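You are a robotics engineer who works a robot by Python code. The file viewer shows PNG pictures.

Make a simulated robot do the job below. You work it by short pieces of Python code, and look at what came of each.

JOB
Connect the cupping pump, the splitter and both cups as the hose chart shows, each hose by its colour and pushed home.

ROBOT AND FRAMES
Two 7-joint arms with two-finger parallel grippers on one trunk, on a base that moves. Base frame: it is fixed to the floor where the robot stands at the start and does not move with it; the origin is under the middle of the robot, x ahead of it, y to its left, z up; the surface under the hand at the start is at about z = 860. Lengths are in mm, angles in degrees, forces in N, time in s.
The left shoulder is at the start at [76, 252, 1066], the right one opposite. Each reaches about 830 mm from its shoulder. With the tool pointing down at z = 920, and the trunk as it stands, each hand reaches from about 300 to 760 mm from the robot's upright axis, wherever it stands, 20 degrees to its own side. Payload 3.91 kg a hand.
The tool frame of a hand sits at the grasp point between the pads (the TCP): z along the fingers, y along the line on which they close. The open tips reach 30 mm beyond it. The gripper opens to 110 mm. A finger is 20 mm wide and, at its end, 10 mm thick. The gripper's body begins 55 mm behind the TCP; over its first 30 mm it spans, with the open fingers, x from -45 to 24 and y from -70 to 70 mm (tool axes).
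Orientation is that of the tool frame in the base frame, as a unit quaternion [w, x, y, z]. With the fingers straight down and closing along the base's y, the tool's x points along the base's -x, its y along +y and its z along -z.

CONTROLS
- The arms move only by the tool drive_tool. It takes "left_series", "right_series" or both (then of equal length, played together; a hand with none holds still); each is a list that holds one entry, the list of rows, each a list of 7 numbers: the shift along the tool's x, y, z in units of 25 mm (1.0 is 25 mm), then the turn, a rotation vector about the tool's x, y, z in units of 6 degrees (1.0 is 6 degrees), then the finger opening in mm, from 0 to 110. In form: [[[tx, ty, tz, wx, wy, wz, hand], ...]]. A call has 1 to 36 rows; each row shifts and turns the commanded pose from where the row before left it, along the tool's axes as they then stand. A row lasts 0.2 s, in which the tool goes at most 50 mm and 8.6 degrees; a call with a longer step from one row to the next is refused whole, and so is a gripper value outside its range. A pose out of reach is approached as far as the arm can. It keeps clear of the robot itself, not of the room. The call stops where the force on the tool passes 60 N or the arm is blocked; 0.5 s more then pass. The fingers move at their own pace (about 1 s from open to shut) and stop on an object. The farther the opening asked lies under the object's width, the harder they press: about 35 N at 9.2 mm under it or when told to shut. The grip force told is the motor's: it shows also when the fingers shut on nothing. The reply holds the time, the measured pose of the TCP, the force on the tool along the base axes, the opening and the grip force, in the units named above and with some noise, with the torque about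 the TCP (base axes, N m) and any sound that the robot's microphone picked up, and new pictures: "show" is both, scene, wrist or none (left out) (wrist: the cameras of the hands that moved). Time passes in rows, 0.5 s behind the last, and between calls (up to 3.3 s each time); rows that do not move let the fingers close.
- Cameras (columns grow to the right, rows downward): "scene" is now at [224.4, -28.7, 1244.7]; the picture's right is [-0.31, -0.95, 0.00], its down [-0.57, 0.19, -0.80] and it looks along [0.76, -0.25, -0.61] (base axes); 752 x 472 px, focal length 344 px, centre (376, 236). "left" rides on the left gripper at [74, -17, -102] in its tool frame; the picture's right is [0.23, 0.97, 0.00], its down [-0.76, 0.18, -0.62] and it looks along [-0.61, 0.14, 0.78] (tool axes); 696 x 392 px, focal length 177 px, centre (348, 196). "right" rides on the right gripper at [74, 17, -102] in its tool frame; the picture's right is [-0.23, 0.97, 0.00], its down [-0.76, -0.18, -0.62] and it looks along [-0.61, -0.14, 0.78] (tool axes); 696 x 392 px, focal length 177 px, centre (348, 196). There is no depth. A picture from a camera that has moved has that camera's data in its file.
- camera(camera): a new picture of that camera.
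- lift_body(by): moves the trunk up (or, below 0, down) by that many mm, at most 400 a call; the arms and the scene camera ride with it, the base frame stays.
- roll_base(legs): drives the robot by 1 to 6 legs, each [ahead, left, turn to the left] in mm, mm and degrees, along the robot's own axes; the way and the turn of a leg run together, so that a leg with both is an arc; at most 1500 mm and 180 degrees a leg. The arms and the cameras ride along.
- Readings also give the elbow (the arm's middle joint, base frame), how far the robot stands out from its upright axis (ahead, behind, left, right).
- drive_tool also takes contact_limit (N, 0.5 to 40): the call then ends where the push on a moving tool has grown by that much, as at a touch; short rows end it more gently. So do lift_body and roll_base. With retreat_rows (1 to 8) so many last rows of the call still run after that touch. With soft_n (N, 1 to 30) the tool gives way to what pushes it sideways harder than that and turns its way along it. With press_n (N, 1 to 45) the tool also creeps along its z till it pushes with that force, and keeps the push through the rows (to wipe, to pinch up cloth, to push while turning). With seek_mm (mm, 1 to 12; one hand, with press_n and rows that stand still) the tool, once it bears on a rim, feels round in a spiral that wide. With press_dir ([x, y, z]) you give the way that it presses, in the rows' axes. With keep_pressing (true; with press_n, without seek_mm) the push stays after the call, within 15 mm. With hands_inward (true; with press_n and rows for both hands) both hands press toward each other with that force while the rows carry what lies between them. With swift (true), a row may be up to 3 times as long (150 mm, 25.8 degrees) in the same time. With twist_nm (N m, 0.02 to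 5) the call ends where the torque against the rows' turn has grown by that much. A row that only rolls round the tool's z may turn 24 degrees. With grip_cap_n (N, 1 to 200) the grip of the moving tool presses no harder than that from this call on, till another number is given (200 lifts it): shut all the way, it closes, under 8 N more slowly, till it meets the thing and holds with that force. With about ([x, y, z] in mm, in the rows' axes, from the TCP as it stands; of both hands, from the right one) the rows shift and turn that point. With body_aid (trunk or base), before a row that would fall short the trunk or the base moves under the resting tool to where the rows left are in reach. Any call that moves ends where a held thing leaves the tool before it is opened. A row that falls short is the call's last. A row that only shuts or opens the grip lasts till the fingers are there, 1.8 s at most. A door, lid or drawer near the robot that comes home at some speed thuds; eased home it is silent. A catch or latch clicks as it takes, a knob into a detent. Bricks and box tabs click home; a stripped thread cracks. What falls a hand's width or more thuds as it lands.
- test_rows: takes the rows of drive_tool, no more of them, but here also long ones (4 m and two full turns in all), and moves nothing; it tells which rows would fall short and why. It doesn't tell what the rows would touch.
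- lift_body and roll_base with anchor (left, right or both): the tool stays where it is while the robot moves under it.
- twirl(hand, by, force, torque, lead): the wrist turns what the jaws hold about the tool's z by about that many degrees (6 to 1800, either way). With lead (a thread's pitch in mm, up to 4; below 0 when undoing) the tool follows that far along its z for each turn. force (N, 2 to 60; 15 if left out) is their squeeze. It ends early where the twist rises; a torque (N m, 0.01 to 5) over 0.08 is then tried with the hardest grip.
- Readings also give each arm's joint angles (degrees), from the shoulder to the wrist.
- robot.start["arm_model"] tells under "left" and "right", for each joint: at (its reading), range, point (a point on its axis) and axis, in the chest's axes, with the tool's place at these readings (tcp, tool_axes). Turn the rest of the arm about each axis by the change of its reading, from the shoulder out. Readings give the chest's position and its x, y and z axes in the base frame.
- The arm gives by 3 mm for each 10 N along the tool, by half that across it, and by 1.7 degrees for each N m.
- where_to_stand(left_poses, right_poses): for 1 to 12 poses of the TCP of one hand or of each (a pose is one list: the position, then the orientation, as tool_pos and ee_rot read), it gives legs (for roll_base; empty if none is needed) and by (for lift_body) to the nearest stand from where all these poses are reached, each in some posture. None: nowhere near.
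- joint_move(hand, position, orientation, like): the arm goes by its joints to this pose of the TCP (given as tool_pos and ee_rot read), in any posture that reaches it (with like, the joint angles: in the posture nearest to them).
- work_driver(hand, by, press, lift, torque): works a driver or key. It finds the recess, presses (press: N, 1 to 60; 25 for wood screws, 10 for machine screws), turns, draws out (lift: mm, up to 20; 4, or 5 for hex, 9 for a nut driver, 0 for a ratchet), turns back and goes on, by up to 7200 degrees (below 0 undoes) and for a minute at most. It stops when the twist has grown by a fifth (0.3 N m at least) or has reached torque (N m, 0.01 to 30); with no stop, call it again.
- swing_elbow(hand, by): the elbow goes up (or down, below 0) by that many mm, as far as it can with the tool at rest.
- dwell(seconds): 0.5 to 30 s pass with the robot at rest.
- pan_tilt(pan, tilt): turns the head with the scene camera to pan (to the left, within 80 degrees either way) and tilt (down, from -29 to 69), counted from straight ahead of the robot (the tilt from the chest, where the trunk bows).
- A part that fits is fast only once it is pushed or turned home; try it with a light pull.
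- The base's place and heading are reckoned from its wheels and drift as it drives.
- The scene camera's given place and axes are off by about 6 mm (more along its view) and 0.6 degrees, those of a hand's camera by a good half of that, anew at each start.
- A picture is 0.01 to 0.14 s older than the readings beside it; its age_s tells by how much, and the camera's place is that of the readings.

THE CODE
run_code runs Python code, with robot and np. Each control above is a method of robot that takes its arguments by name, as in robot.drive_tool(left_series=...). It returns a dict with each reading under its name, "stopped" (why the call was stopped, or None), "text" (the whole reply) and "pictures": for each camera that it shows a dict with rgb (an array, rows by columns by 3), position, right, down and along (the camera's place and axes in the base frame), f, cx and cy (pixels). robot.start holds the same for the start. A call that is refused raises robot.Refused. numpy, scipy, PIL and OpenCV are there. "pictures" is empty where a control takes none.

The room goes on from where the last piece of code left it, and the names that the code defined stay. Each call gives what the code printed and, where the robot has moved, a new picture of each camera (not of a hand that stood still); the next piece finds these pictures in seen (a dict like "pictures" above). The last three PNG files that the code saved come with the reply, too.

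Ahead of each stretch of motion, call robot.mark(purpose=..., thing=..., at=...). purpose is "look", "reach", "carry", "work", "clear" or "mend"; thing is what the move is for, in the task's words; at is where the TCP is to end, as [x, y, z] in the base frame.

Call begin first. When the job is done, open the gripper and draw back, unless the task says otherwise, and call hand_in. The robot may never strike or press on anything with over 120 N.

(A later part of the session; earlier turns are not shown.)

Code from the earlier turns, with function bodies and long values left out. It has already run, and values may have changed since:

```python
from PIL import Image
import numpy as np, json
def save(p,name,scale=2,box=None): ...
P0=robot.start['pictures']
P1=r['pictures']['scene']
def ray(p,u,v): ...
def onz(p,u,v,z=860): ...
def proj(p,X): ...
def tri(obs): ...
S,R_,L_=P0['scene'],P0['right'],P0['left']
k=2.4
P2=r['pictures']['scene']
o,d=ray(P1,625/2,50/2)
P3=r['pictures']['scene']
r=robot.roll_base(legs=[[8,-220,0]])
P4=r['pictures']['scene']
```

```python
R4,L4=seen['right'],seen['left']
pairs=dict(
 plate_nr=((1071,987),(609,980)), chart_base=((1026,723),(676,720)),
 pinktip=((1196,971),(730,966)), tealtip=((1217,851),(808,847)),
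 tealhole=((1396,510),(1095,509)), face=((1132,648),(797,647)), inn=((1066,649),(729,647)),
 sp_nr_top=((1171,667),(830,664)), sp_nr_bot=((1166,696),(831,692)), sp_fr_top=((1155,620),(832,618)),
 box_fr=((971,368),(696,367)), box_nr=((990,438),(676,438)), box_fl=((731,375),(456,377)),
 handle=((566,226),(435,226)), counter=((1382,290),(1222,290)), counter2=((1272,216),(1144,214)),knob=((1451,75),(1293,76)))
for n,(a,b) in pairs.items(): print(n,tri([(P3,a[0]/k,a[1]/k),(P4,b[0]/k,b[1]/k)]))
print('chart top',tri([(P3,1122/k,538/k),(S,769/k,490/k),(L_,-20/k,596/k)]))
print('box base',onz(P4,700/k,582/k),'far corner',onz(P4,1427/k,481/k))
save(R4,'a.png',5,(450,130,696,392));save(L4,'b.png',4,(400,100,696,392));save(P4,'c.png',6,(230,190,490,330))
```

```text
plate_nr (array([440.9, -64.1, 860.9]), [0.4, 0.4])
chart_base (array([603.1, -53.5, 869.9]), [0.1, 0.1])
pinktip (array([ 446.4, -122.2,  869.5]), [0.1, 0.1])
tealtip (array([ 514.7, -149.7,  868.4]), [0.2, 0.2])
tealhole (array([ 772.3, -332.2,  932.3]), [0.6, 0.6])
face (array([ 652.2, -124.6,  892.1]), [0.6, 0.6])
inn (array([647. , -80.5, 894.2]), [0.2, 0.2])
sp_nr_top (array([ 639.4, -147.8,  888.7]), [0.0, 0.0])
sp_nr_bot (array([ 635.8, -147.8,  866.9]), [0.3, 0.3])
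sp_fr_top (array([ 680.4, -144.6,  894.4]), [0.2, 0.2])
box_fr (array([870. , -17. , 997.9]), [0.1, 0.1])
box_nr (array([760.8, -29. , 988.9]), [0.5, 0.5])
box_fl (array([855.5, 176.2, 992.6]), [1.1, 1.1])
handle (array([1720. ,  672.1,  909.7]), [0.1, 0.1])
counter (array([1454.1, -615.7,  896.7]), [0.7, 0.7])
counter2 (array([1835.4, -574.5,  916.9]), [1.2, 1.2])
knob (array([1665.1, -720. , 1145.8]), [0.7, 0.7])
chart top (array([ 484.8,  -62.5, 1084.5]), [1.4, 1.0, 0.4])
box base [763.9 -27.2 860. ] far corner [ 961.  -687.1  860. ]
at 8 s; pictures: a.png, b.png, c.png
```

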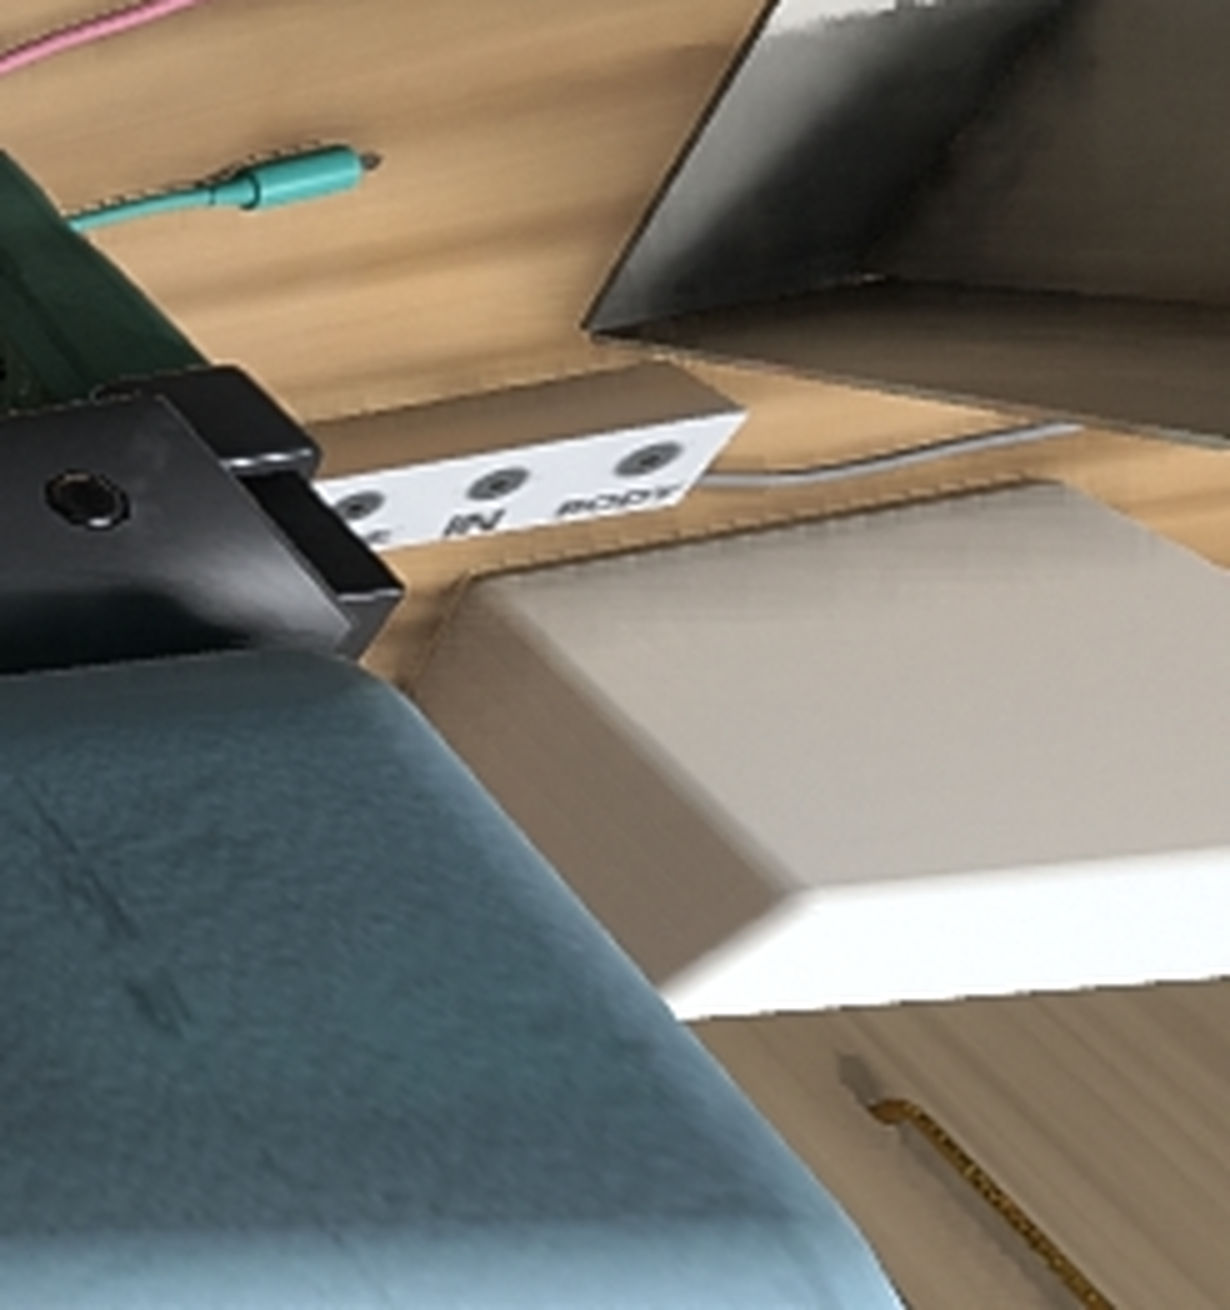

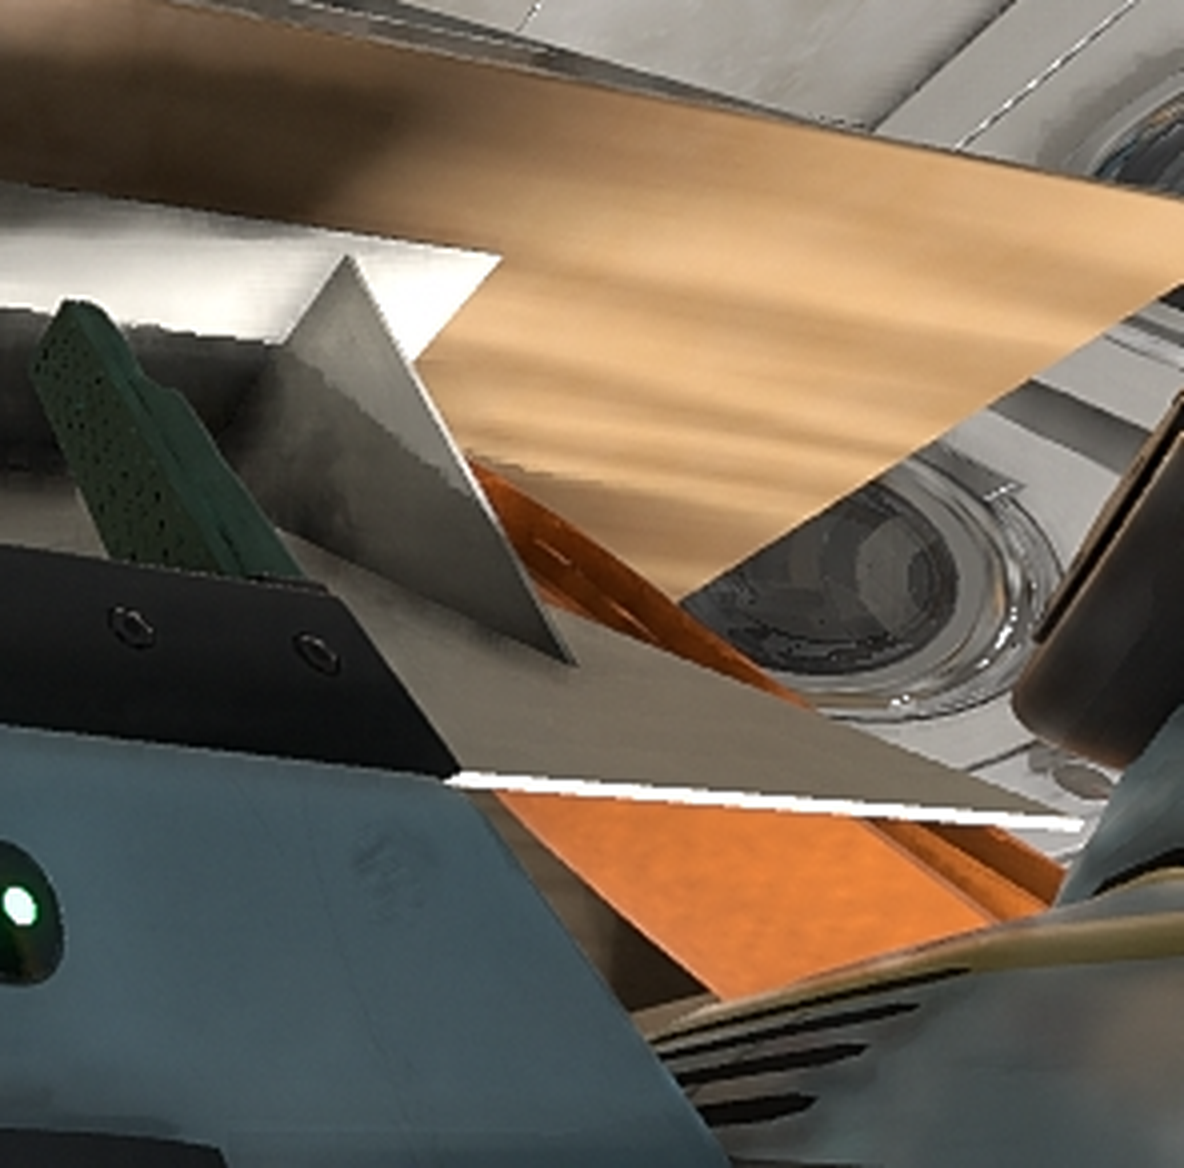

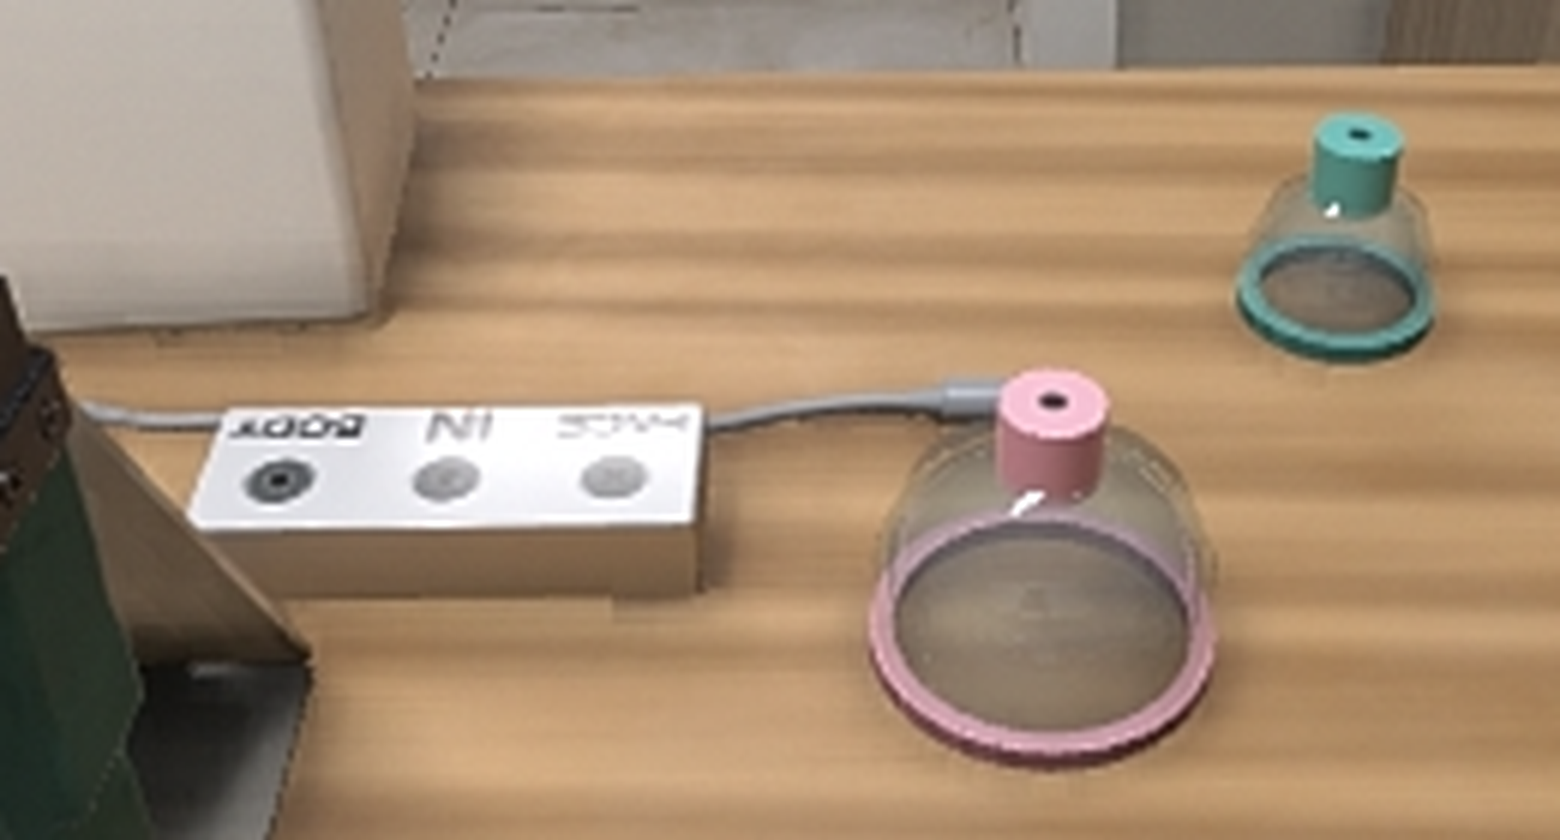

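```python
from scipy.spatial.transform import Rotation as Rot, Slerp
from scipy.optimize import least_squares
import cv2
AM=robot.start['arm_model']
st=r
def q2R(q): return Rot.from_quat([q[1],q[2],q[3],q[0]]).as_matrix()
def R2q(R):
    q=Rot.from_matrix(R).as_quat(); return [float(q[3]),float(q[0]),float(q[1]),float(q[2])]
def pose(h,s=None):
    s=s or st
    return np.array(s[h+'_tool_pos'],float),q2R(s[h+'_ee_rot'])
def chest(s=None):
    s=s or st
    return np.array(s['chest position'],float),np.array(s['chest axes'],float).T
def fk(h,q,ch=None):
    m=AM[h]; c,C=ch or chest()
    R=np.eye(3);t=np.zeros(3);pts=[]
    for i in range(7):
        p=np.array(m['point'][i]);a=np.array(m['axis'][i]);a=a/np.linalg.norm(a)
        pts.append(c+C@(R@p+t))
        Ri=Rot.from_rotvec(a*np.radians(q[i]-m['at'][i])).as_matrix()
        t=t+R@(p-Ri@p);R=R@Ri
    return c+C@(R@np.array(m['tcp'])+t), C@R@np.array(m['tool_axes']).T, np.array(pts)
def ik(h,p,R,q0=None,ch=None,w=0.02):
    q0=np.array(st[h+'_joint angles'] if q0 is None else q0,float)
    lo,hi=np.array(AM[h]['range']).T
    q0=np.clip(q0,lo+.01,hi-.01)
    def f(q):
        pp,RR,_=fk(h,q,ch)
        return np.r_[pp-p,300*Rot.from_matrix(RR@R.T).as_rotvec(),w*(q-q0)]
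    s=least_squares(f,q0,bounds=(lo,hi),max_nfev=60)
    return s.x,np.linalg.norm(s.fun[:3]),np.degrees(np.linalg.norm(s.fun[3:6])/300)
for h in ('left','right'):
    p,R,pts=fk(h,st[h+'_joint angles']);print(h,p,st[h+'_tool_pos'],np.round(R,3).tolist());print(pts)
def unit(v): v=np.array(v,float); return v/np.linalg.norm(v)
def mkR(z,x):
    z=unit(z);x=np.array(x,float);x=unit(x-z*(x@z));return np.c_[x,np.cross(z,x),z]
CAM={}
for h in ('left','right'):
    p,R=pose(h,robot.start);c=P0[h]
    CAM[h]=dict(position=R.T@(np.array(c['position'])-p),right=R.T@np.array(c['right']),down=R.T@np.array(c['down']),along=R.T@np.array(c['along']))
    print({a:np.round(b,3).tolist() for a,b in CAM[h].items()})
def vcam(h,p,R):
    c=CAM[h];return dict(position=p+R@c['position'],right=R@c['right'],down=R@c['down'],along=R@c['along'],f=176.8,cx=348,cy=196)
ey=unit([-0.052,1,0]);ex=unit([1,0.052,0])
print('chart top L',tri([(L4,400+1080/4,100+825/4),(P3,530/k,549/k)]),onz(L4,400+1080/4,100+825/4,1084),onz(P3,313/k,1001/k,862))
```

```text
left [ 401.5  -38.5 1058.6] [401.8, -38.8, 1058.9] [[-1.0, 0.008, -0.002], [0.008, 1.0, -0.002], [0.002, -0.002, -1.0]]
[[  85.6  -35.4 1065.6]
 [  86.1   34.6 1065.5]
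 [ 161.4   99.7 1073.1]
 [ 352.6  231.9 1107.1]
 [ 386.9  150.2 1159.3]
 [ 401.9  -38.  1248.6]
 [ 401.7  -38.1 1193.6]]
right [ 406.  -385.9  998.2] [406.1, -386.4, 997.6] [[-1.0, 0.007, -0.0], [0.008, 1.0, 0.0], [0.0, 0.0, -1.0]]
[[  83.3 -399.4 1065.8]
 [  82.8 -469.4 1065.9]
 [ 160.1 -532.2 1057.7]
 [ 357.8 -658.8 1052.3]
 [ 393.1 -574.6 1099.6]
 [ 406.  -385.9 1188.3]
 [ 406.  -385.8 1133.2]]
{'position': [72.603, -17.801, -100.575], 'right': [0.227, 0.974, 0.001], 'down': [-0.76, 0.178, -0.626], 'along': [-0.609, 0.142, 0.78]}
{'position': [76.199, 16.8, -100.553], 'right': [-0.228, 0.974, -0.0], 'down': [-0.763, -0.179, -0.622], 'along': [-0.605, -0.142, 0.783]}
chart top L (array([ 383.5,  101.3, 1135.1]), [6.3, 6.3]) [ 458.3  334.6 1084. ] [414.6 289.7 862. ]
at 8 s; pictures: none, as the robot has not moved
```

```python
chartq=np.array([[485,-62,1084],[460,295,1084],[578,300,868],[603,-53,868]],float)
boxt=np.array([[760,-29,995],[872,-19,995],[856,178,995],[744,168,995]],float)
boxb=boxt*[1,1,0]+[0,0,862]
spl=np.array([[637,-148,890],[680,-145,890],[671,-13,890],[628,-16,890]],float)
tab=np.array([[387,-694,860],[961,-687,860],[890,660,860],[320,631,860]],float)
def drawpoly(img,c,P,col):
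    for a,b in zip(P,np.roll(P,-1,0)):
        pts=[a+(b-a)*t for t in np.linspace(0,1,30)]
        pts=[proj(c,x) for x in pts if (x-c['position'])@c['along']>20]
        for u,v in zip(pts[:-1],pts[1:]): cv2.line(img,tuple(int(i) for i in u),tuple(int(i) for i in v),col,1)
def preview(h,p,R):
    img=np.array(seen[h]['rgb'] if h in seen else P0[h]['rgb']).astype(np.uint8)//2
    img=np.ascontiguousarray(img);c=vcam(h,np.array(p,float),R)
    for P,col in ((chartq,(255,255,0)),(boxt,(255,255,255)),(boxb,(200,200,200)),(spl,(0,255,0)),(tab,(255,128,0))): drawpoly(img,c,P,col)
    return img
cands=[([640,40,1160],mkR([0.1,-0.15,-1],[0.5,-1,0])),
       ([640,60,1160],mkR([0.0,-0.2,-1],[1,0.3,0])),
       ([660,60,1160],mkR([0.1,-0.1,-1],[0.4,1,0])),
       ([670,0,1140],mkR([0.0,0.1,-1],[0.4,-1,0]))]
ims=[]
for p,R in cands:
    best=None
    for q7 in (-120,0,120):
        q,e,ea=ik('left',np.array(p,float),R,[150,20,-60,70,90,-100,q7])
        if best is None or e+ea*5<best[1]+best[2]*5-0.1: best=(q,e,ea)
    print(best,fk('left',best[0])[2][3])
    ims.append(preview('left',p,R))
Image.fromarray(np.vstack([np.hstack(ims[:2]),np.hstack(ims[2:])])).save('a.png')
```

```text
(array([ 141.2,   25.9,  -68.5,   49.9,   89.9, -115. ,  145.2]), np.float64(0.015427737733108482), np.float64(0.0023464459897253563)) [ 377.4  153.3 1178.1]
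(array([ 146.3,   24.3,  -81.7,   38.4,  101.9, -115. , -142.2]), np.float64(0.015694490946898995), np.float64(0.0029076743284137526)) [ 372.6  142.8 1199.1]
(array([ 143. ,   21.7,  -70.5,   38.1,   84.7, -114.9,  -92.6]), np.float64(0.004753820759055533), np.float64(0.0008513095431651457)) [ 381.6  129.6 1189.1]
(array([ 146.2,    0. ,  -88.3,    9.3,   86.2, -115. ,  119.9]), np.float64(0.04477153026633588), np.float64(0.008770566964824391)) [ 389.2    2.8 1202.5]
at 8 s; pictures: a.png
```

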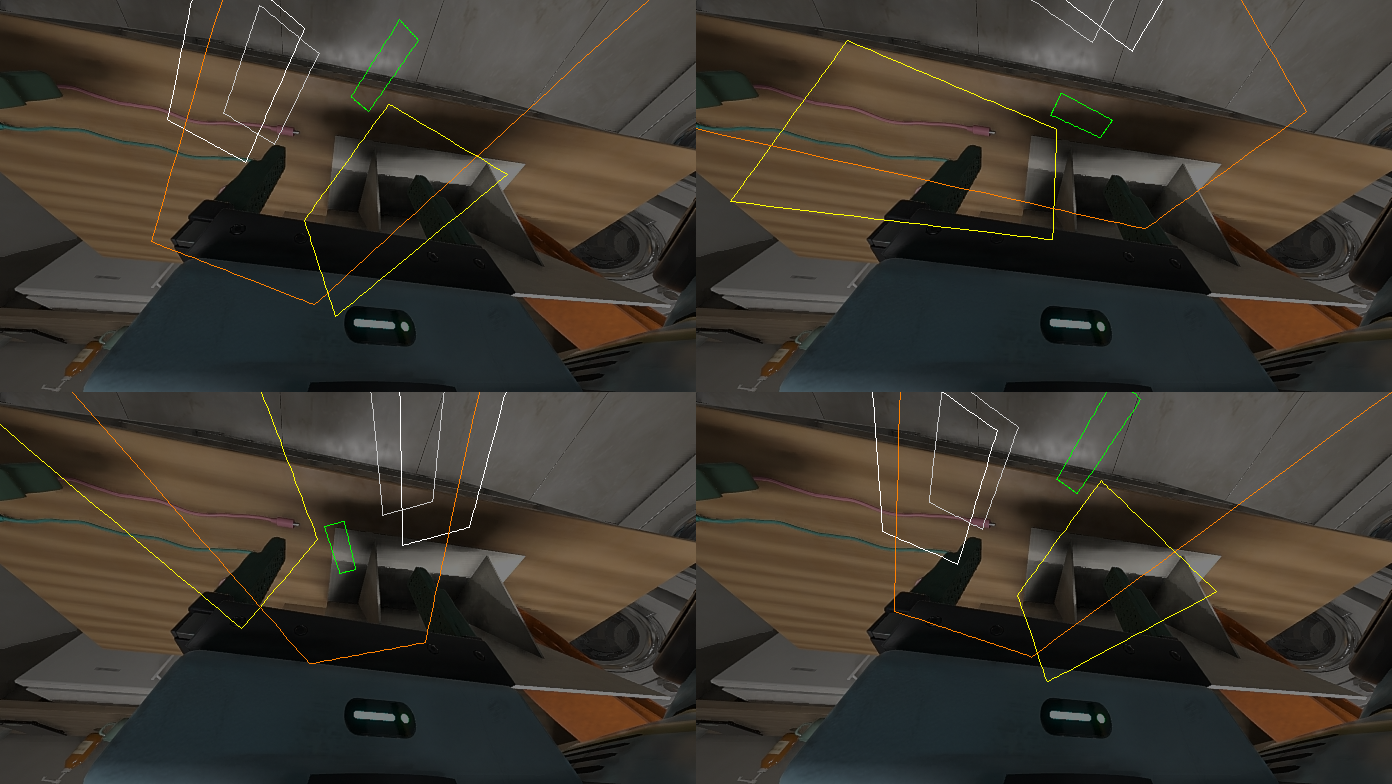

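```python
robot.mark(purpose="look",thing="hose chart",at=[402,-39,1179])
st=robot.lift_body(by=120,anchor='right')
print(st['text'])
```

```text
t: 10.8
left_tool_pos: [402.0, -39.0, 1178.4]
left_ee_rot: [-0.001, 0.003, 1.0, -0.001]
left_wrist_force: [-0.3, -1.0, -0.5]
left_moment: [0.01, -0.01, 0.05]
left_gripper_width: 110.3
left_grip_force: 0.1
left_joint angles: [115.8, 40.1, -62.7, 115.1, 108.0, -115.3, 80.1]
left_elbow: [326.7, 226.9, 1226.9]
right_tool_pos: [405.9, -386.1, 996.8]
right_ee_rot: [-0.001, 0.004, 1.0, 0.0]
right_wrist_force: [0.1, 0.4, 0.6]
right_moment: [0.0, 0.01, -0.02]
right_gripper_width: 109.8
right_grip_force: 0.0
right_joint angles: [94.6, 42.0, -71.8, 122.4, -96.5, 102.4, -102.2]
right_elbow: [312.3, -674.3, 1127.2]
trunk travel left (down, up): [-449.0, 65.0]
robot x, y, heading: [8.4, -217.6, -0.5]
stands out: [444.0, 280.0, 521.0, 525.0]
chest position: [37.7, -218.5, 1198.0]
chest axes: [[0.9346, -0.0061, -0.3555], [0.0066, 1.0, 0.0], [0.3555, -0.0024, 0.9347]]
head pan, tilt: [3.0, 35.0]
at 11 s; pictures: scene, left
```

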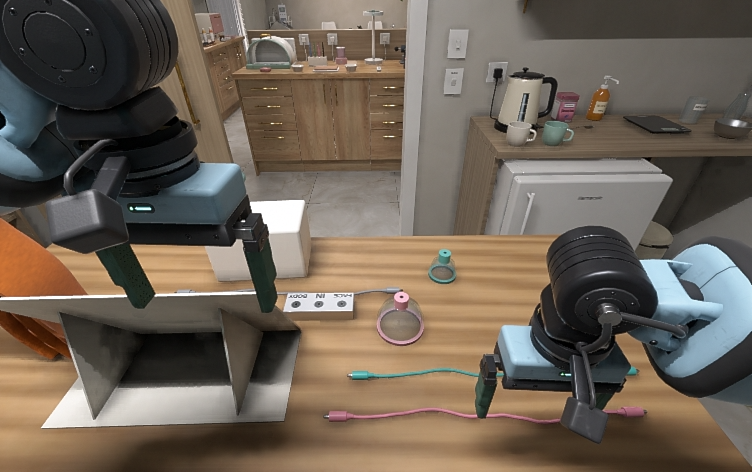

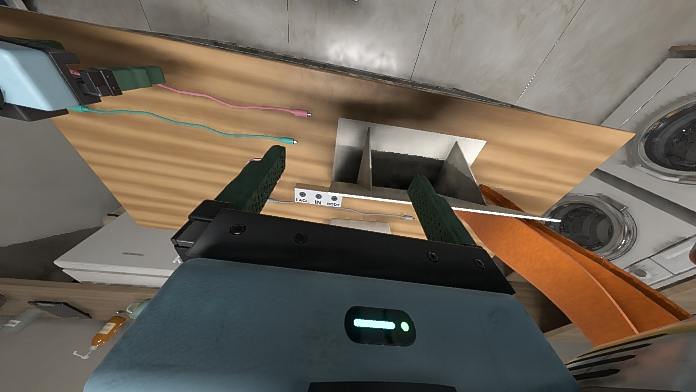

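```python
P5,L5=seen['scene'],seen['left']
save(L5,'a.png',5,(250,140,580,260));save(P5,'b.png',3,(130,180,680,450))
print(onz(L5,408,217,868),onz(P5,183,291,868),onz(P5,392,290,868))
```

```text
[691.8 228.6 868. ] [698.7 220.4 868. ] [ 722.2 -223.7  868. ]
at 11 s; pictures: a.png, b.png
```

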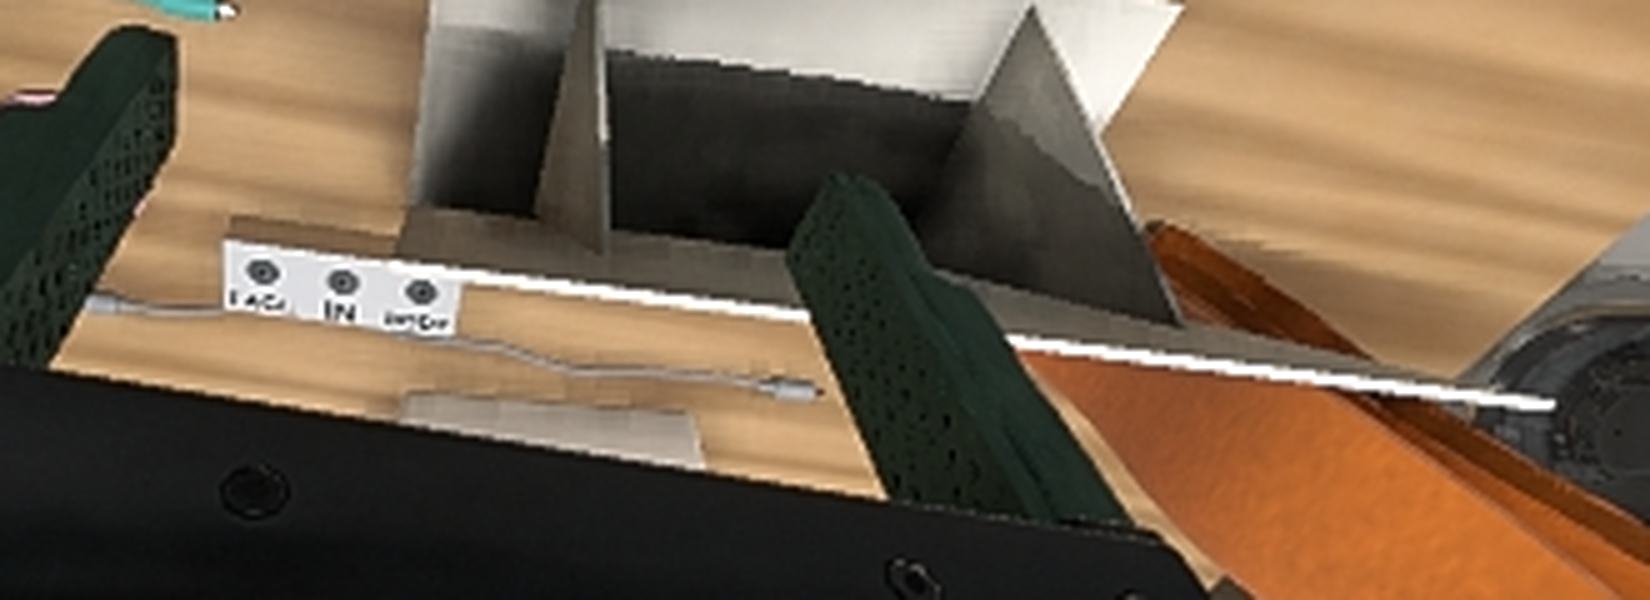

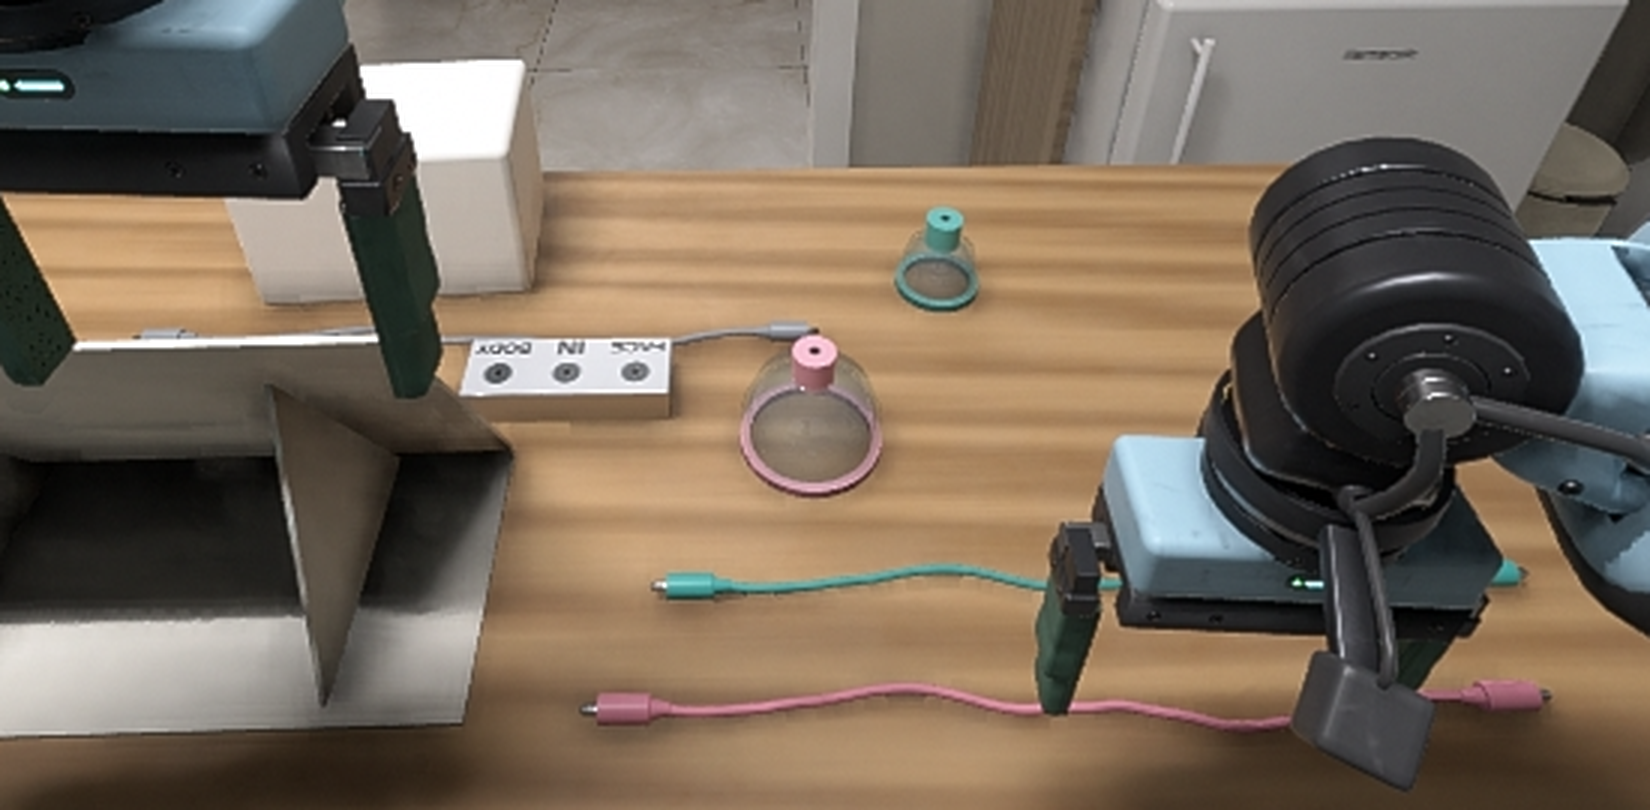

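```python
def onx(p,u,v,x):
    o,d=ray(p,u,v); return o+d*(x-o[0])/d[0]
for nm,p,uv in [('L5',L5,[(455,212),(500,268),(545,322),(583,358)]),('P5',P5,[(85,293),(45,250),(0,215)]),('L4',L4,[(525,300),(580,350)]),('P1',P1,[(352,29),(360,55),(261,27)])]:
    for u,v in uv: print(nm,(u,v),[onx(p,u,v,x) for x in (550,620,690)])
```

```text
L5 (455, 212) [array([550. , 246.9, 984.8]), array([620. , 342.5, 890.9]), array([690., 438., 797.])]
L5 (500, 268) [array([ 550. ,  262.1, 1119.8]), array([ 620. ,  362.5, 1068.7]), array([ 690. ,  462.9, 1017.7])]
L5 (545, 322) [array([ 550. ,  273.8, 1197.6]), array([ 620. ,  377.9, 1171.1]), array([ 690. ,  482. , 1144.7])]
L5 (583, 358) [array([ 550. ,  292.3, 1234. ]), array([ 620. ,  402.2, 1219.1]), array([ 690. ,  512.2, 1204.1])]
P5 (85, 293) [array([ 550. ,  253. , 1006.1]), array([620. , 342.9, 933.6]), array([690. , 432.8, 861.1])]
P5 (45, 250) [array([ 550. ,  269.6, 1089.1]), array([ 620. ,  362.8, 1032.5]), array([690. , 455.9, 976. ])]
P5 (0, 215) [array([ 550. ,  298.6, 1146. ]), array([ 620. ,  397.3, 1100.4]), array([ 690. ,  496. , 1054.8])]
L4 (525, 300) [array([ 550. ,  270. , 1048.9]), array([ 620. ,  371.9, 1013.7]), array([690. , 473.9, 978.6])]
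L4 (580, 350) [array([ 550. ,  301.4, 1105.4]), array([ 620. ,  413.2, 1088. ]), array([ 690. ,  525.1, 1070.6])]
P1 (352, 29) [array([ 550. ,  383.3, 1314.8]), array([ 620. ,  449.7, 1325.2]), array([ 690. ,  516.1, 1335.5])]
P1 (360, 55) [array([ 550. ,  371.4, 1287.6]), array([ 620. ,  435.3, 1292.3]), array([ 690. ,  499.3, 1297. ])]
P1 (261, 27) [array([ 550. ,  565.6, 1329.9]), array([ 620. ,  669.8, 1343.4]), array([ 690. ,  774. , 1356.8])]
at 11 s; pictures: none, as the robot has not moved
```

```python
from scipy.interpolate import PchipInterpolator
from scipy.ndimage import gaussian_filter1d
def dense(way,blend=0.06,N=600,pt=None):
    # way: list of (p,R,g); pt: tool point whose path is interpolated
    pt=np.zeros(3) if pt is None else np.array(pt,float)
    P=np.array([np.array(w[0],float)+w[1]@pt for w in way]);Rs=Rot.from_matrix([w[1] for w in way]);G=np.array([w[2] for w in way],float)
    d=[max(np.hypot(np.linalg.norm(P[i+1]-P[i]),4*np.degrees((Rs[i].inv()*Rs[i+1]).magnitude())),1e-3) for i in range(len(way)-1)]
    s=np.r_[0,np.cumsum(d)];t=np.linspace(0,s[-1],N)
    Pd=np.array([np.interp(t,s,P[:,i]) for i in range(3)]).T;Q=Slerp(s,Rs)(t).as_quat()
    for i in range(1,N):
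        if Q[i]@Q[i-1]<0:Q[i]*=-1
    if len(way)>2 and blend>0:
        sig=min(blend*N,0.35*min(d)/s[-1]*N)
        def sm(A):
            B=np.vstack([2*A[0]-A[:0:-1],A,2*A[-1]-A[-2::-1]]);return gaussian_filter1d(B,max(sig,.5),axis=0)[N-1:2*N-1]
        Pd=sm(Pd);Q=sm(Q)
    Rd=Rot.from_quat(Q)
    return Pd-Rd.apply(pt),Rd,np.interp(t,s,G)
def plan(way,v=35,w=7.5,n=None,ease=True,pt=None,blend=0.06):
    P,Rd,G=dense(way,pt=pt,blend=blend)
    c=np.maximum(np.linalg.norm(np.diff(P,axis=0),axis=1)/v,np.degrees((Rd[:-1].inv()*Rd[1:]).magnitude())/w)+1e-9
    c=np.r_[0,np.cumsum(c)]
    def prof(n):
        i=np.arange(n)+.5
        return np.minimum(1,np.minimum(i+.3,n-i+.3)/2.5) if ease else np.ones(n)
    if n is None:
        n=1
        while prof(n).sum()<c[-1]:n+=1
    u=np.r_[0,np.cumsum(prof(n))];u=np.clip(u/u[-1]*c[-1],0,c[-1])
    Pn=np.array([np.interp(u,c,P[:,i]) for i in range(3)]).T;Rn=Slerp(c,Rd)(u).as_matrix();Gn=np.interp(u,c,G)
    return [(Pn[i],Rn[i],Gn[i]) for i in range(n+1)]
def torows(path):
    rows=[]
    for (p0,R0,_),(p1,R1,g) in zip(path[:-1],path[1:]):
        rows.append([float(x) for x in np.r_[R0.T@(p1-p0)/25,np.degrees(Rot.from_matrix(R0.T@R1).as_rotvec())/6,g]])
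    return rows
def brief(s,hs=('left','right')):
    print('stopped:',s['stopped'],'t',s['t'])
    for h in hs:
        p,R=pose(h,s);print(h,p,'z',np.round(R[:,2],3).tolist(),'x',np.round(R[:,0],3).tolist(),'F',s[h+'_wrist_force'],'M',s[h+'_moment'],'w',s[h+'_gripper_width'],'g',s[h+'_grip_force'],'q',s[h+'_joint angles'],'el',s[h+'_elbow'])
    known=('t:','left_','right_','trunk','robot x','stands','chest','head')
    for l in s['text'].split('\n'):
        if not l.startswith(known): print('  >>',l)
cands=[([660,110,1160],mkR([0.0,0.1,-1],[0.3,1,0])),
       ([660,110,1150],mkR([0.0,0.2,-1],[0.6,1,0])),
       ([670,120,1130],mkR([0.05,0.1,-1],[0.5,1,0])),
       ([660,100,1130],mkR([0.0,0.0,-1],[0.8,1,0]))]
ims=[]
for p,R in cands:
    b=ik('left',np.array(p,float),R,[130,20,-60,50,90,-100,-90]);print(b,fk('left',b[0])[2][3])
    ims.append(preview('left',p,R))
    rows=torows(plan([(*pose('left'),110),(p,R,20)]))
    print(len(rows),robot.test_rows(left_series=[rows])['text'][:400])
Image.fromarray(np.vstack([np.hstack(ims[:2]),np.hstack(ims[2:])])).save('a.png')
```

```text
(array([ 121.6,   23.3,  -77.4,   37.7,   76.8, -109.5,  -94.1]), np.float64(0.004318746029624588), np.float64(0.0006064417759567417)) [ 369.   136.3 1256.9]
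17 every row is in reach
(array([ 121.3,   23.4,  -80.8,   40.9,   74.8, -109.2, -106.8]), np.float64(0.004941000119337146), np.float64(0.0006869349401262547)) [ 369.7  136.4 1253.3]
19 every row is in reach
(array([ 118.6,   26.2,  -77.7,   41.5,   76.3, -104.4, -102.7]), np.float64(0.003619311404730816), np.float64(0.0004714120950665606)) [ 366.7  151.8 1239.5]
18 every row is in reach
(array([ 117.9,   26. ,  -75.1,   41.8,   80.7, -106.6, -113. ]), np.float64(0.004924662902888975), np.float64(0.0006762146055430689)) [ 367.4  151.2 1236.7]
20 every row is in reach
at 11 s; pictures: scene, a.png
```

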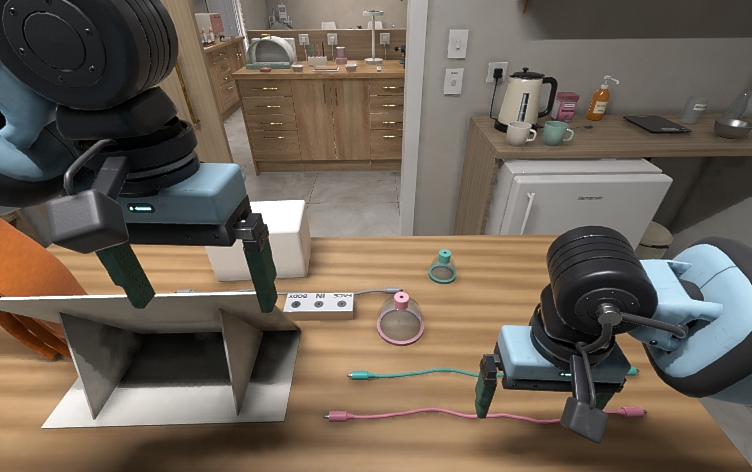

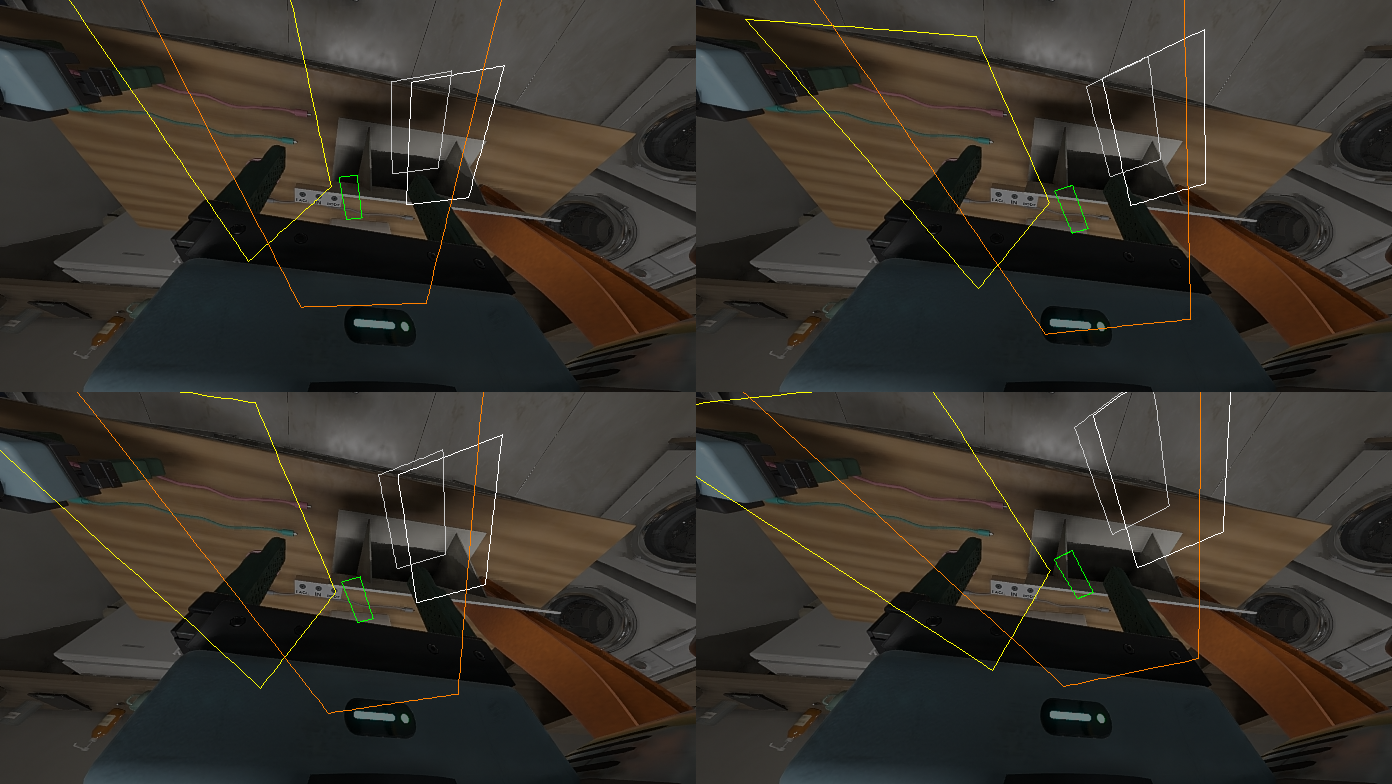

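```python
cands=[([650,50,1150],mkR([0.0,0.0,-1],[1,0.8,0])),
       ([650,40,1150],mkR([-0.1,0.0,-1],[1,0.5,0])),
       ([660,40,1140],mkR([-0.05,0.0,-1],[1,0.7,0])),
       ([650,60,1150],mkR([-0.1,0.1,-1],[1,0.6,0]))]
ims=[]
for p,R in cands:
    b=ik('left',np.array(p,float),R,[130,20,-60,50,90,-100,-90]);print(b,fk('left',b[0])[2][3])
    ims.append(preview('left',p,R))
    rows=torows(plan([(*pose('left'),110),(p,R,20)]))
    print(len(rows),robot.test_rows(left_series=[rows])['text'][:400])
Image.fromarray(np.vstack([np.hstack(ims[:2]),np.hstack(ims[2:])])).save('a.png')
```

```text
(array([ 119.1,   23.8,  -74.7,   47.1,   82.7, -108.8, -117.9]), np.float64(0.003992086736925603), np.float64(0.0006283864880392057)) [ 370.5  139.1 1244.4]
21 every row is in reach
(array([ 120.3,   17.2,  -75.4,   34.8,   82.6, -112.8, -134.9]), np.float64(0.014413347324895987), np.float64(0.0018251056622642613)) [ 379.4  101.7 1252.1]
23 every row is in reach
(array([ 119.3,   17.8,  -75.4,   36.1,   81.7, -109.3, -126.3]), np.float64(0.01141359840151699), np.float64(0.0014641716325429135)) [ 379.6  105.2 1246.5]
22 every row is in reach
(array([ 121.1,   17.6,  -78.6,   35. ,   79.8, -113.5, -132.3]), np.float64(0.01381764284156714), np.float64(0.001754040341703913)) [ 378.4  103.8 1254.9]
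22 every row is in reach
at 11 s; pictures: scene, a.png
```

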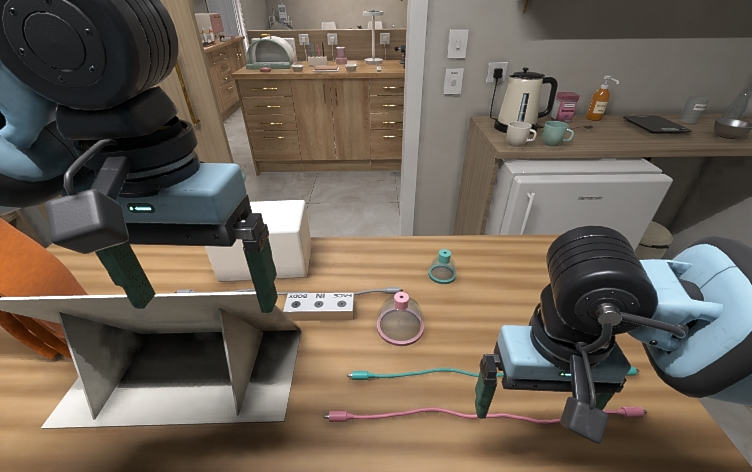

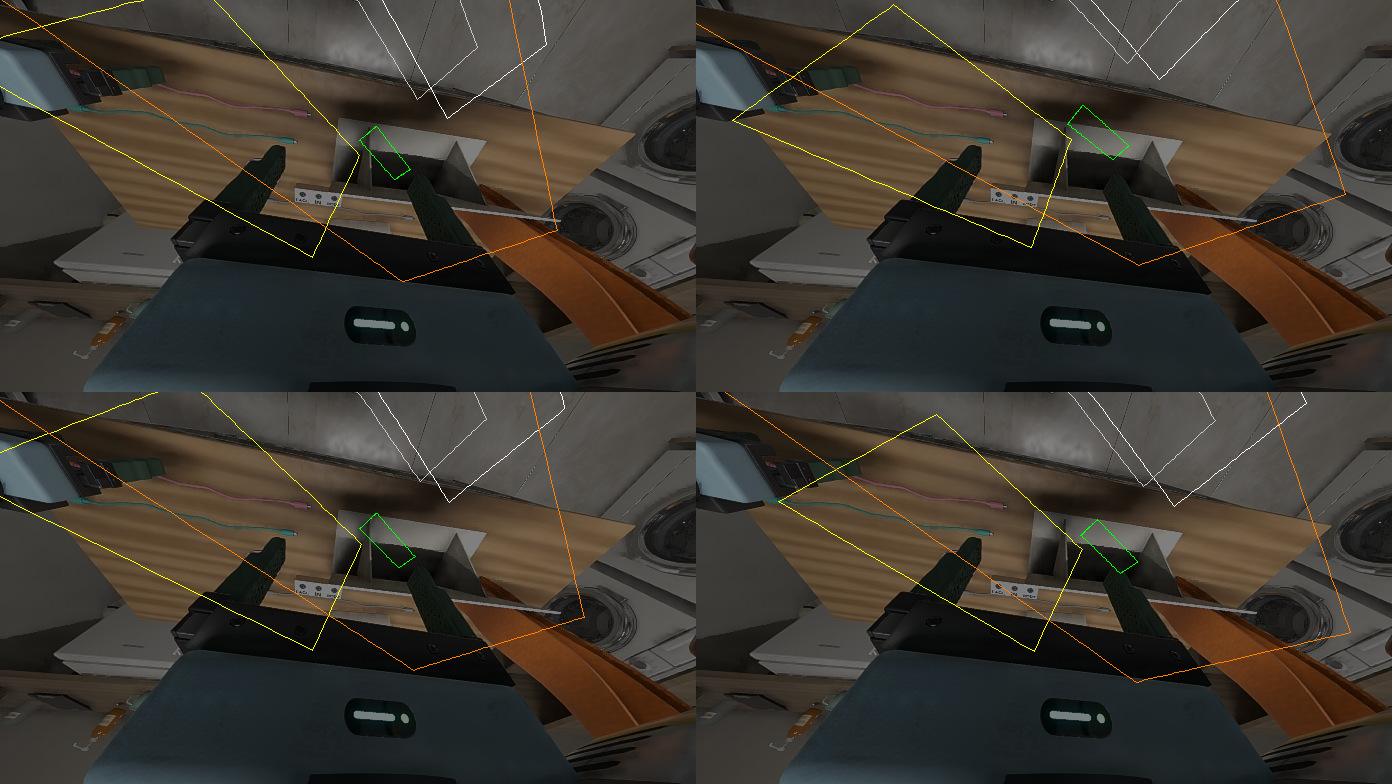

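```python
p,R=cands[1]
robot.mark(purpose="look",thing="hose chart",at=p)
rows=torows(plan([(*pose('left'),110),(p,R,4)]))
st=robot.drive_tool(left_series=[rows],show='both')
brief(st,['left'])
L6,P6=st['pictures']['left'],st['pictures']['scene']
def rectify(c,quad,W,H,name,rgb=None):
    src=np.float32([proj(c,x) for x in quad]);dst=np.float32([[0,0],[W,0],[W,H],[0,H]])+60
    M=cv2.getPerspectiveTransform(src,dst)
    im=cv2.warpPerspective(np.asarray(c['rgb'] if rgb is None else rgb).astype(np.uint8),M,(W+120,H+120),flags=cv2.INTER_CUBIC)
    Image.fromarray(im).save(name)
rectify(L6,chartq,1420,1000,'a.png');save(L6,'b.png',2.5)
```

```text
stopped: None t 15.8
left [ 650.2   37.5 1152.3] z [-0.099, 0.001, -0.995] x [0.887, 0.454, -0.088] F [-0.1, -0.1, 0.2] M [0.01, 0.0, 0.01] w 3.7 g 0.0 q [123.8, 17.3, -87.4, 34.4, 93.5, -109.3, -134.7] el [377.0, 104.2, 1265.6]
  >> left joints allow a turn about the tool's z of: [30.0, -310.0]
at 16 s; pictures: scene, left, a.png, b.png
```

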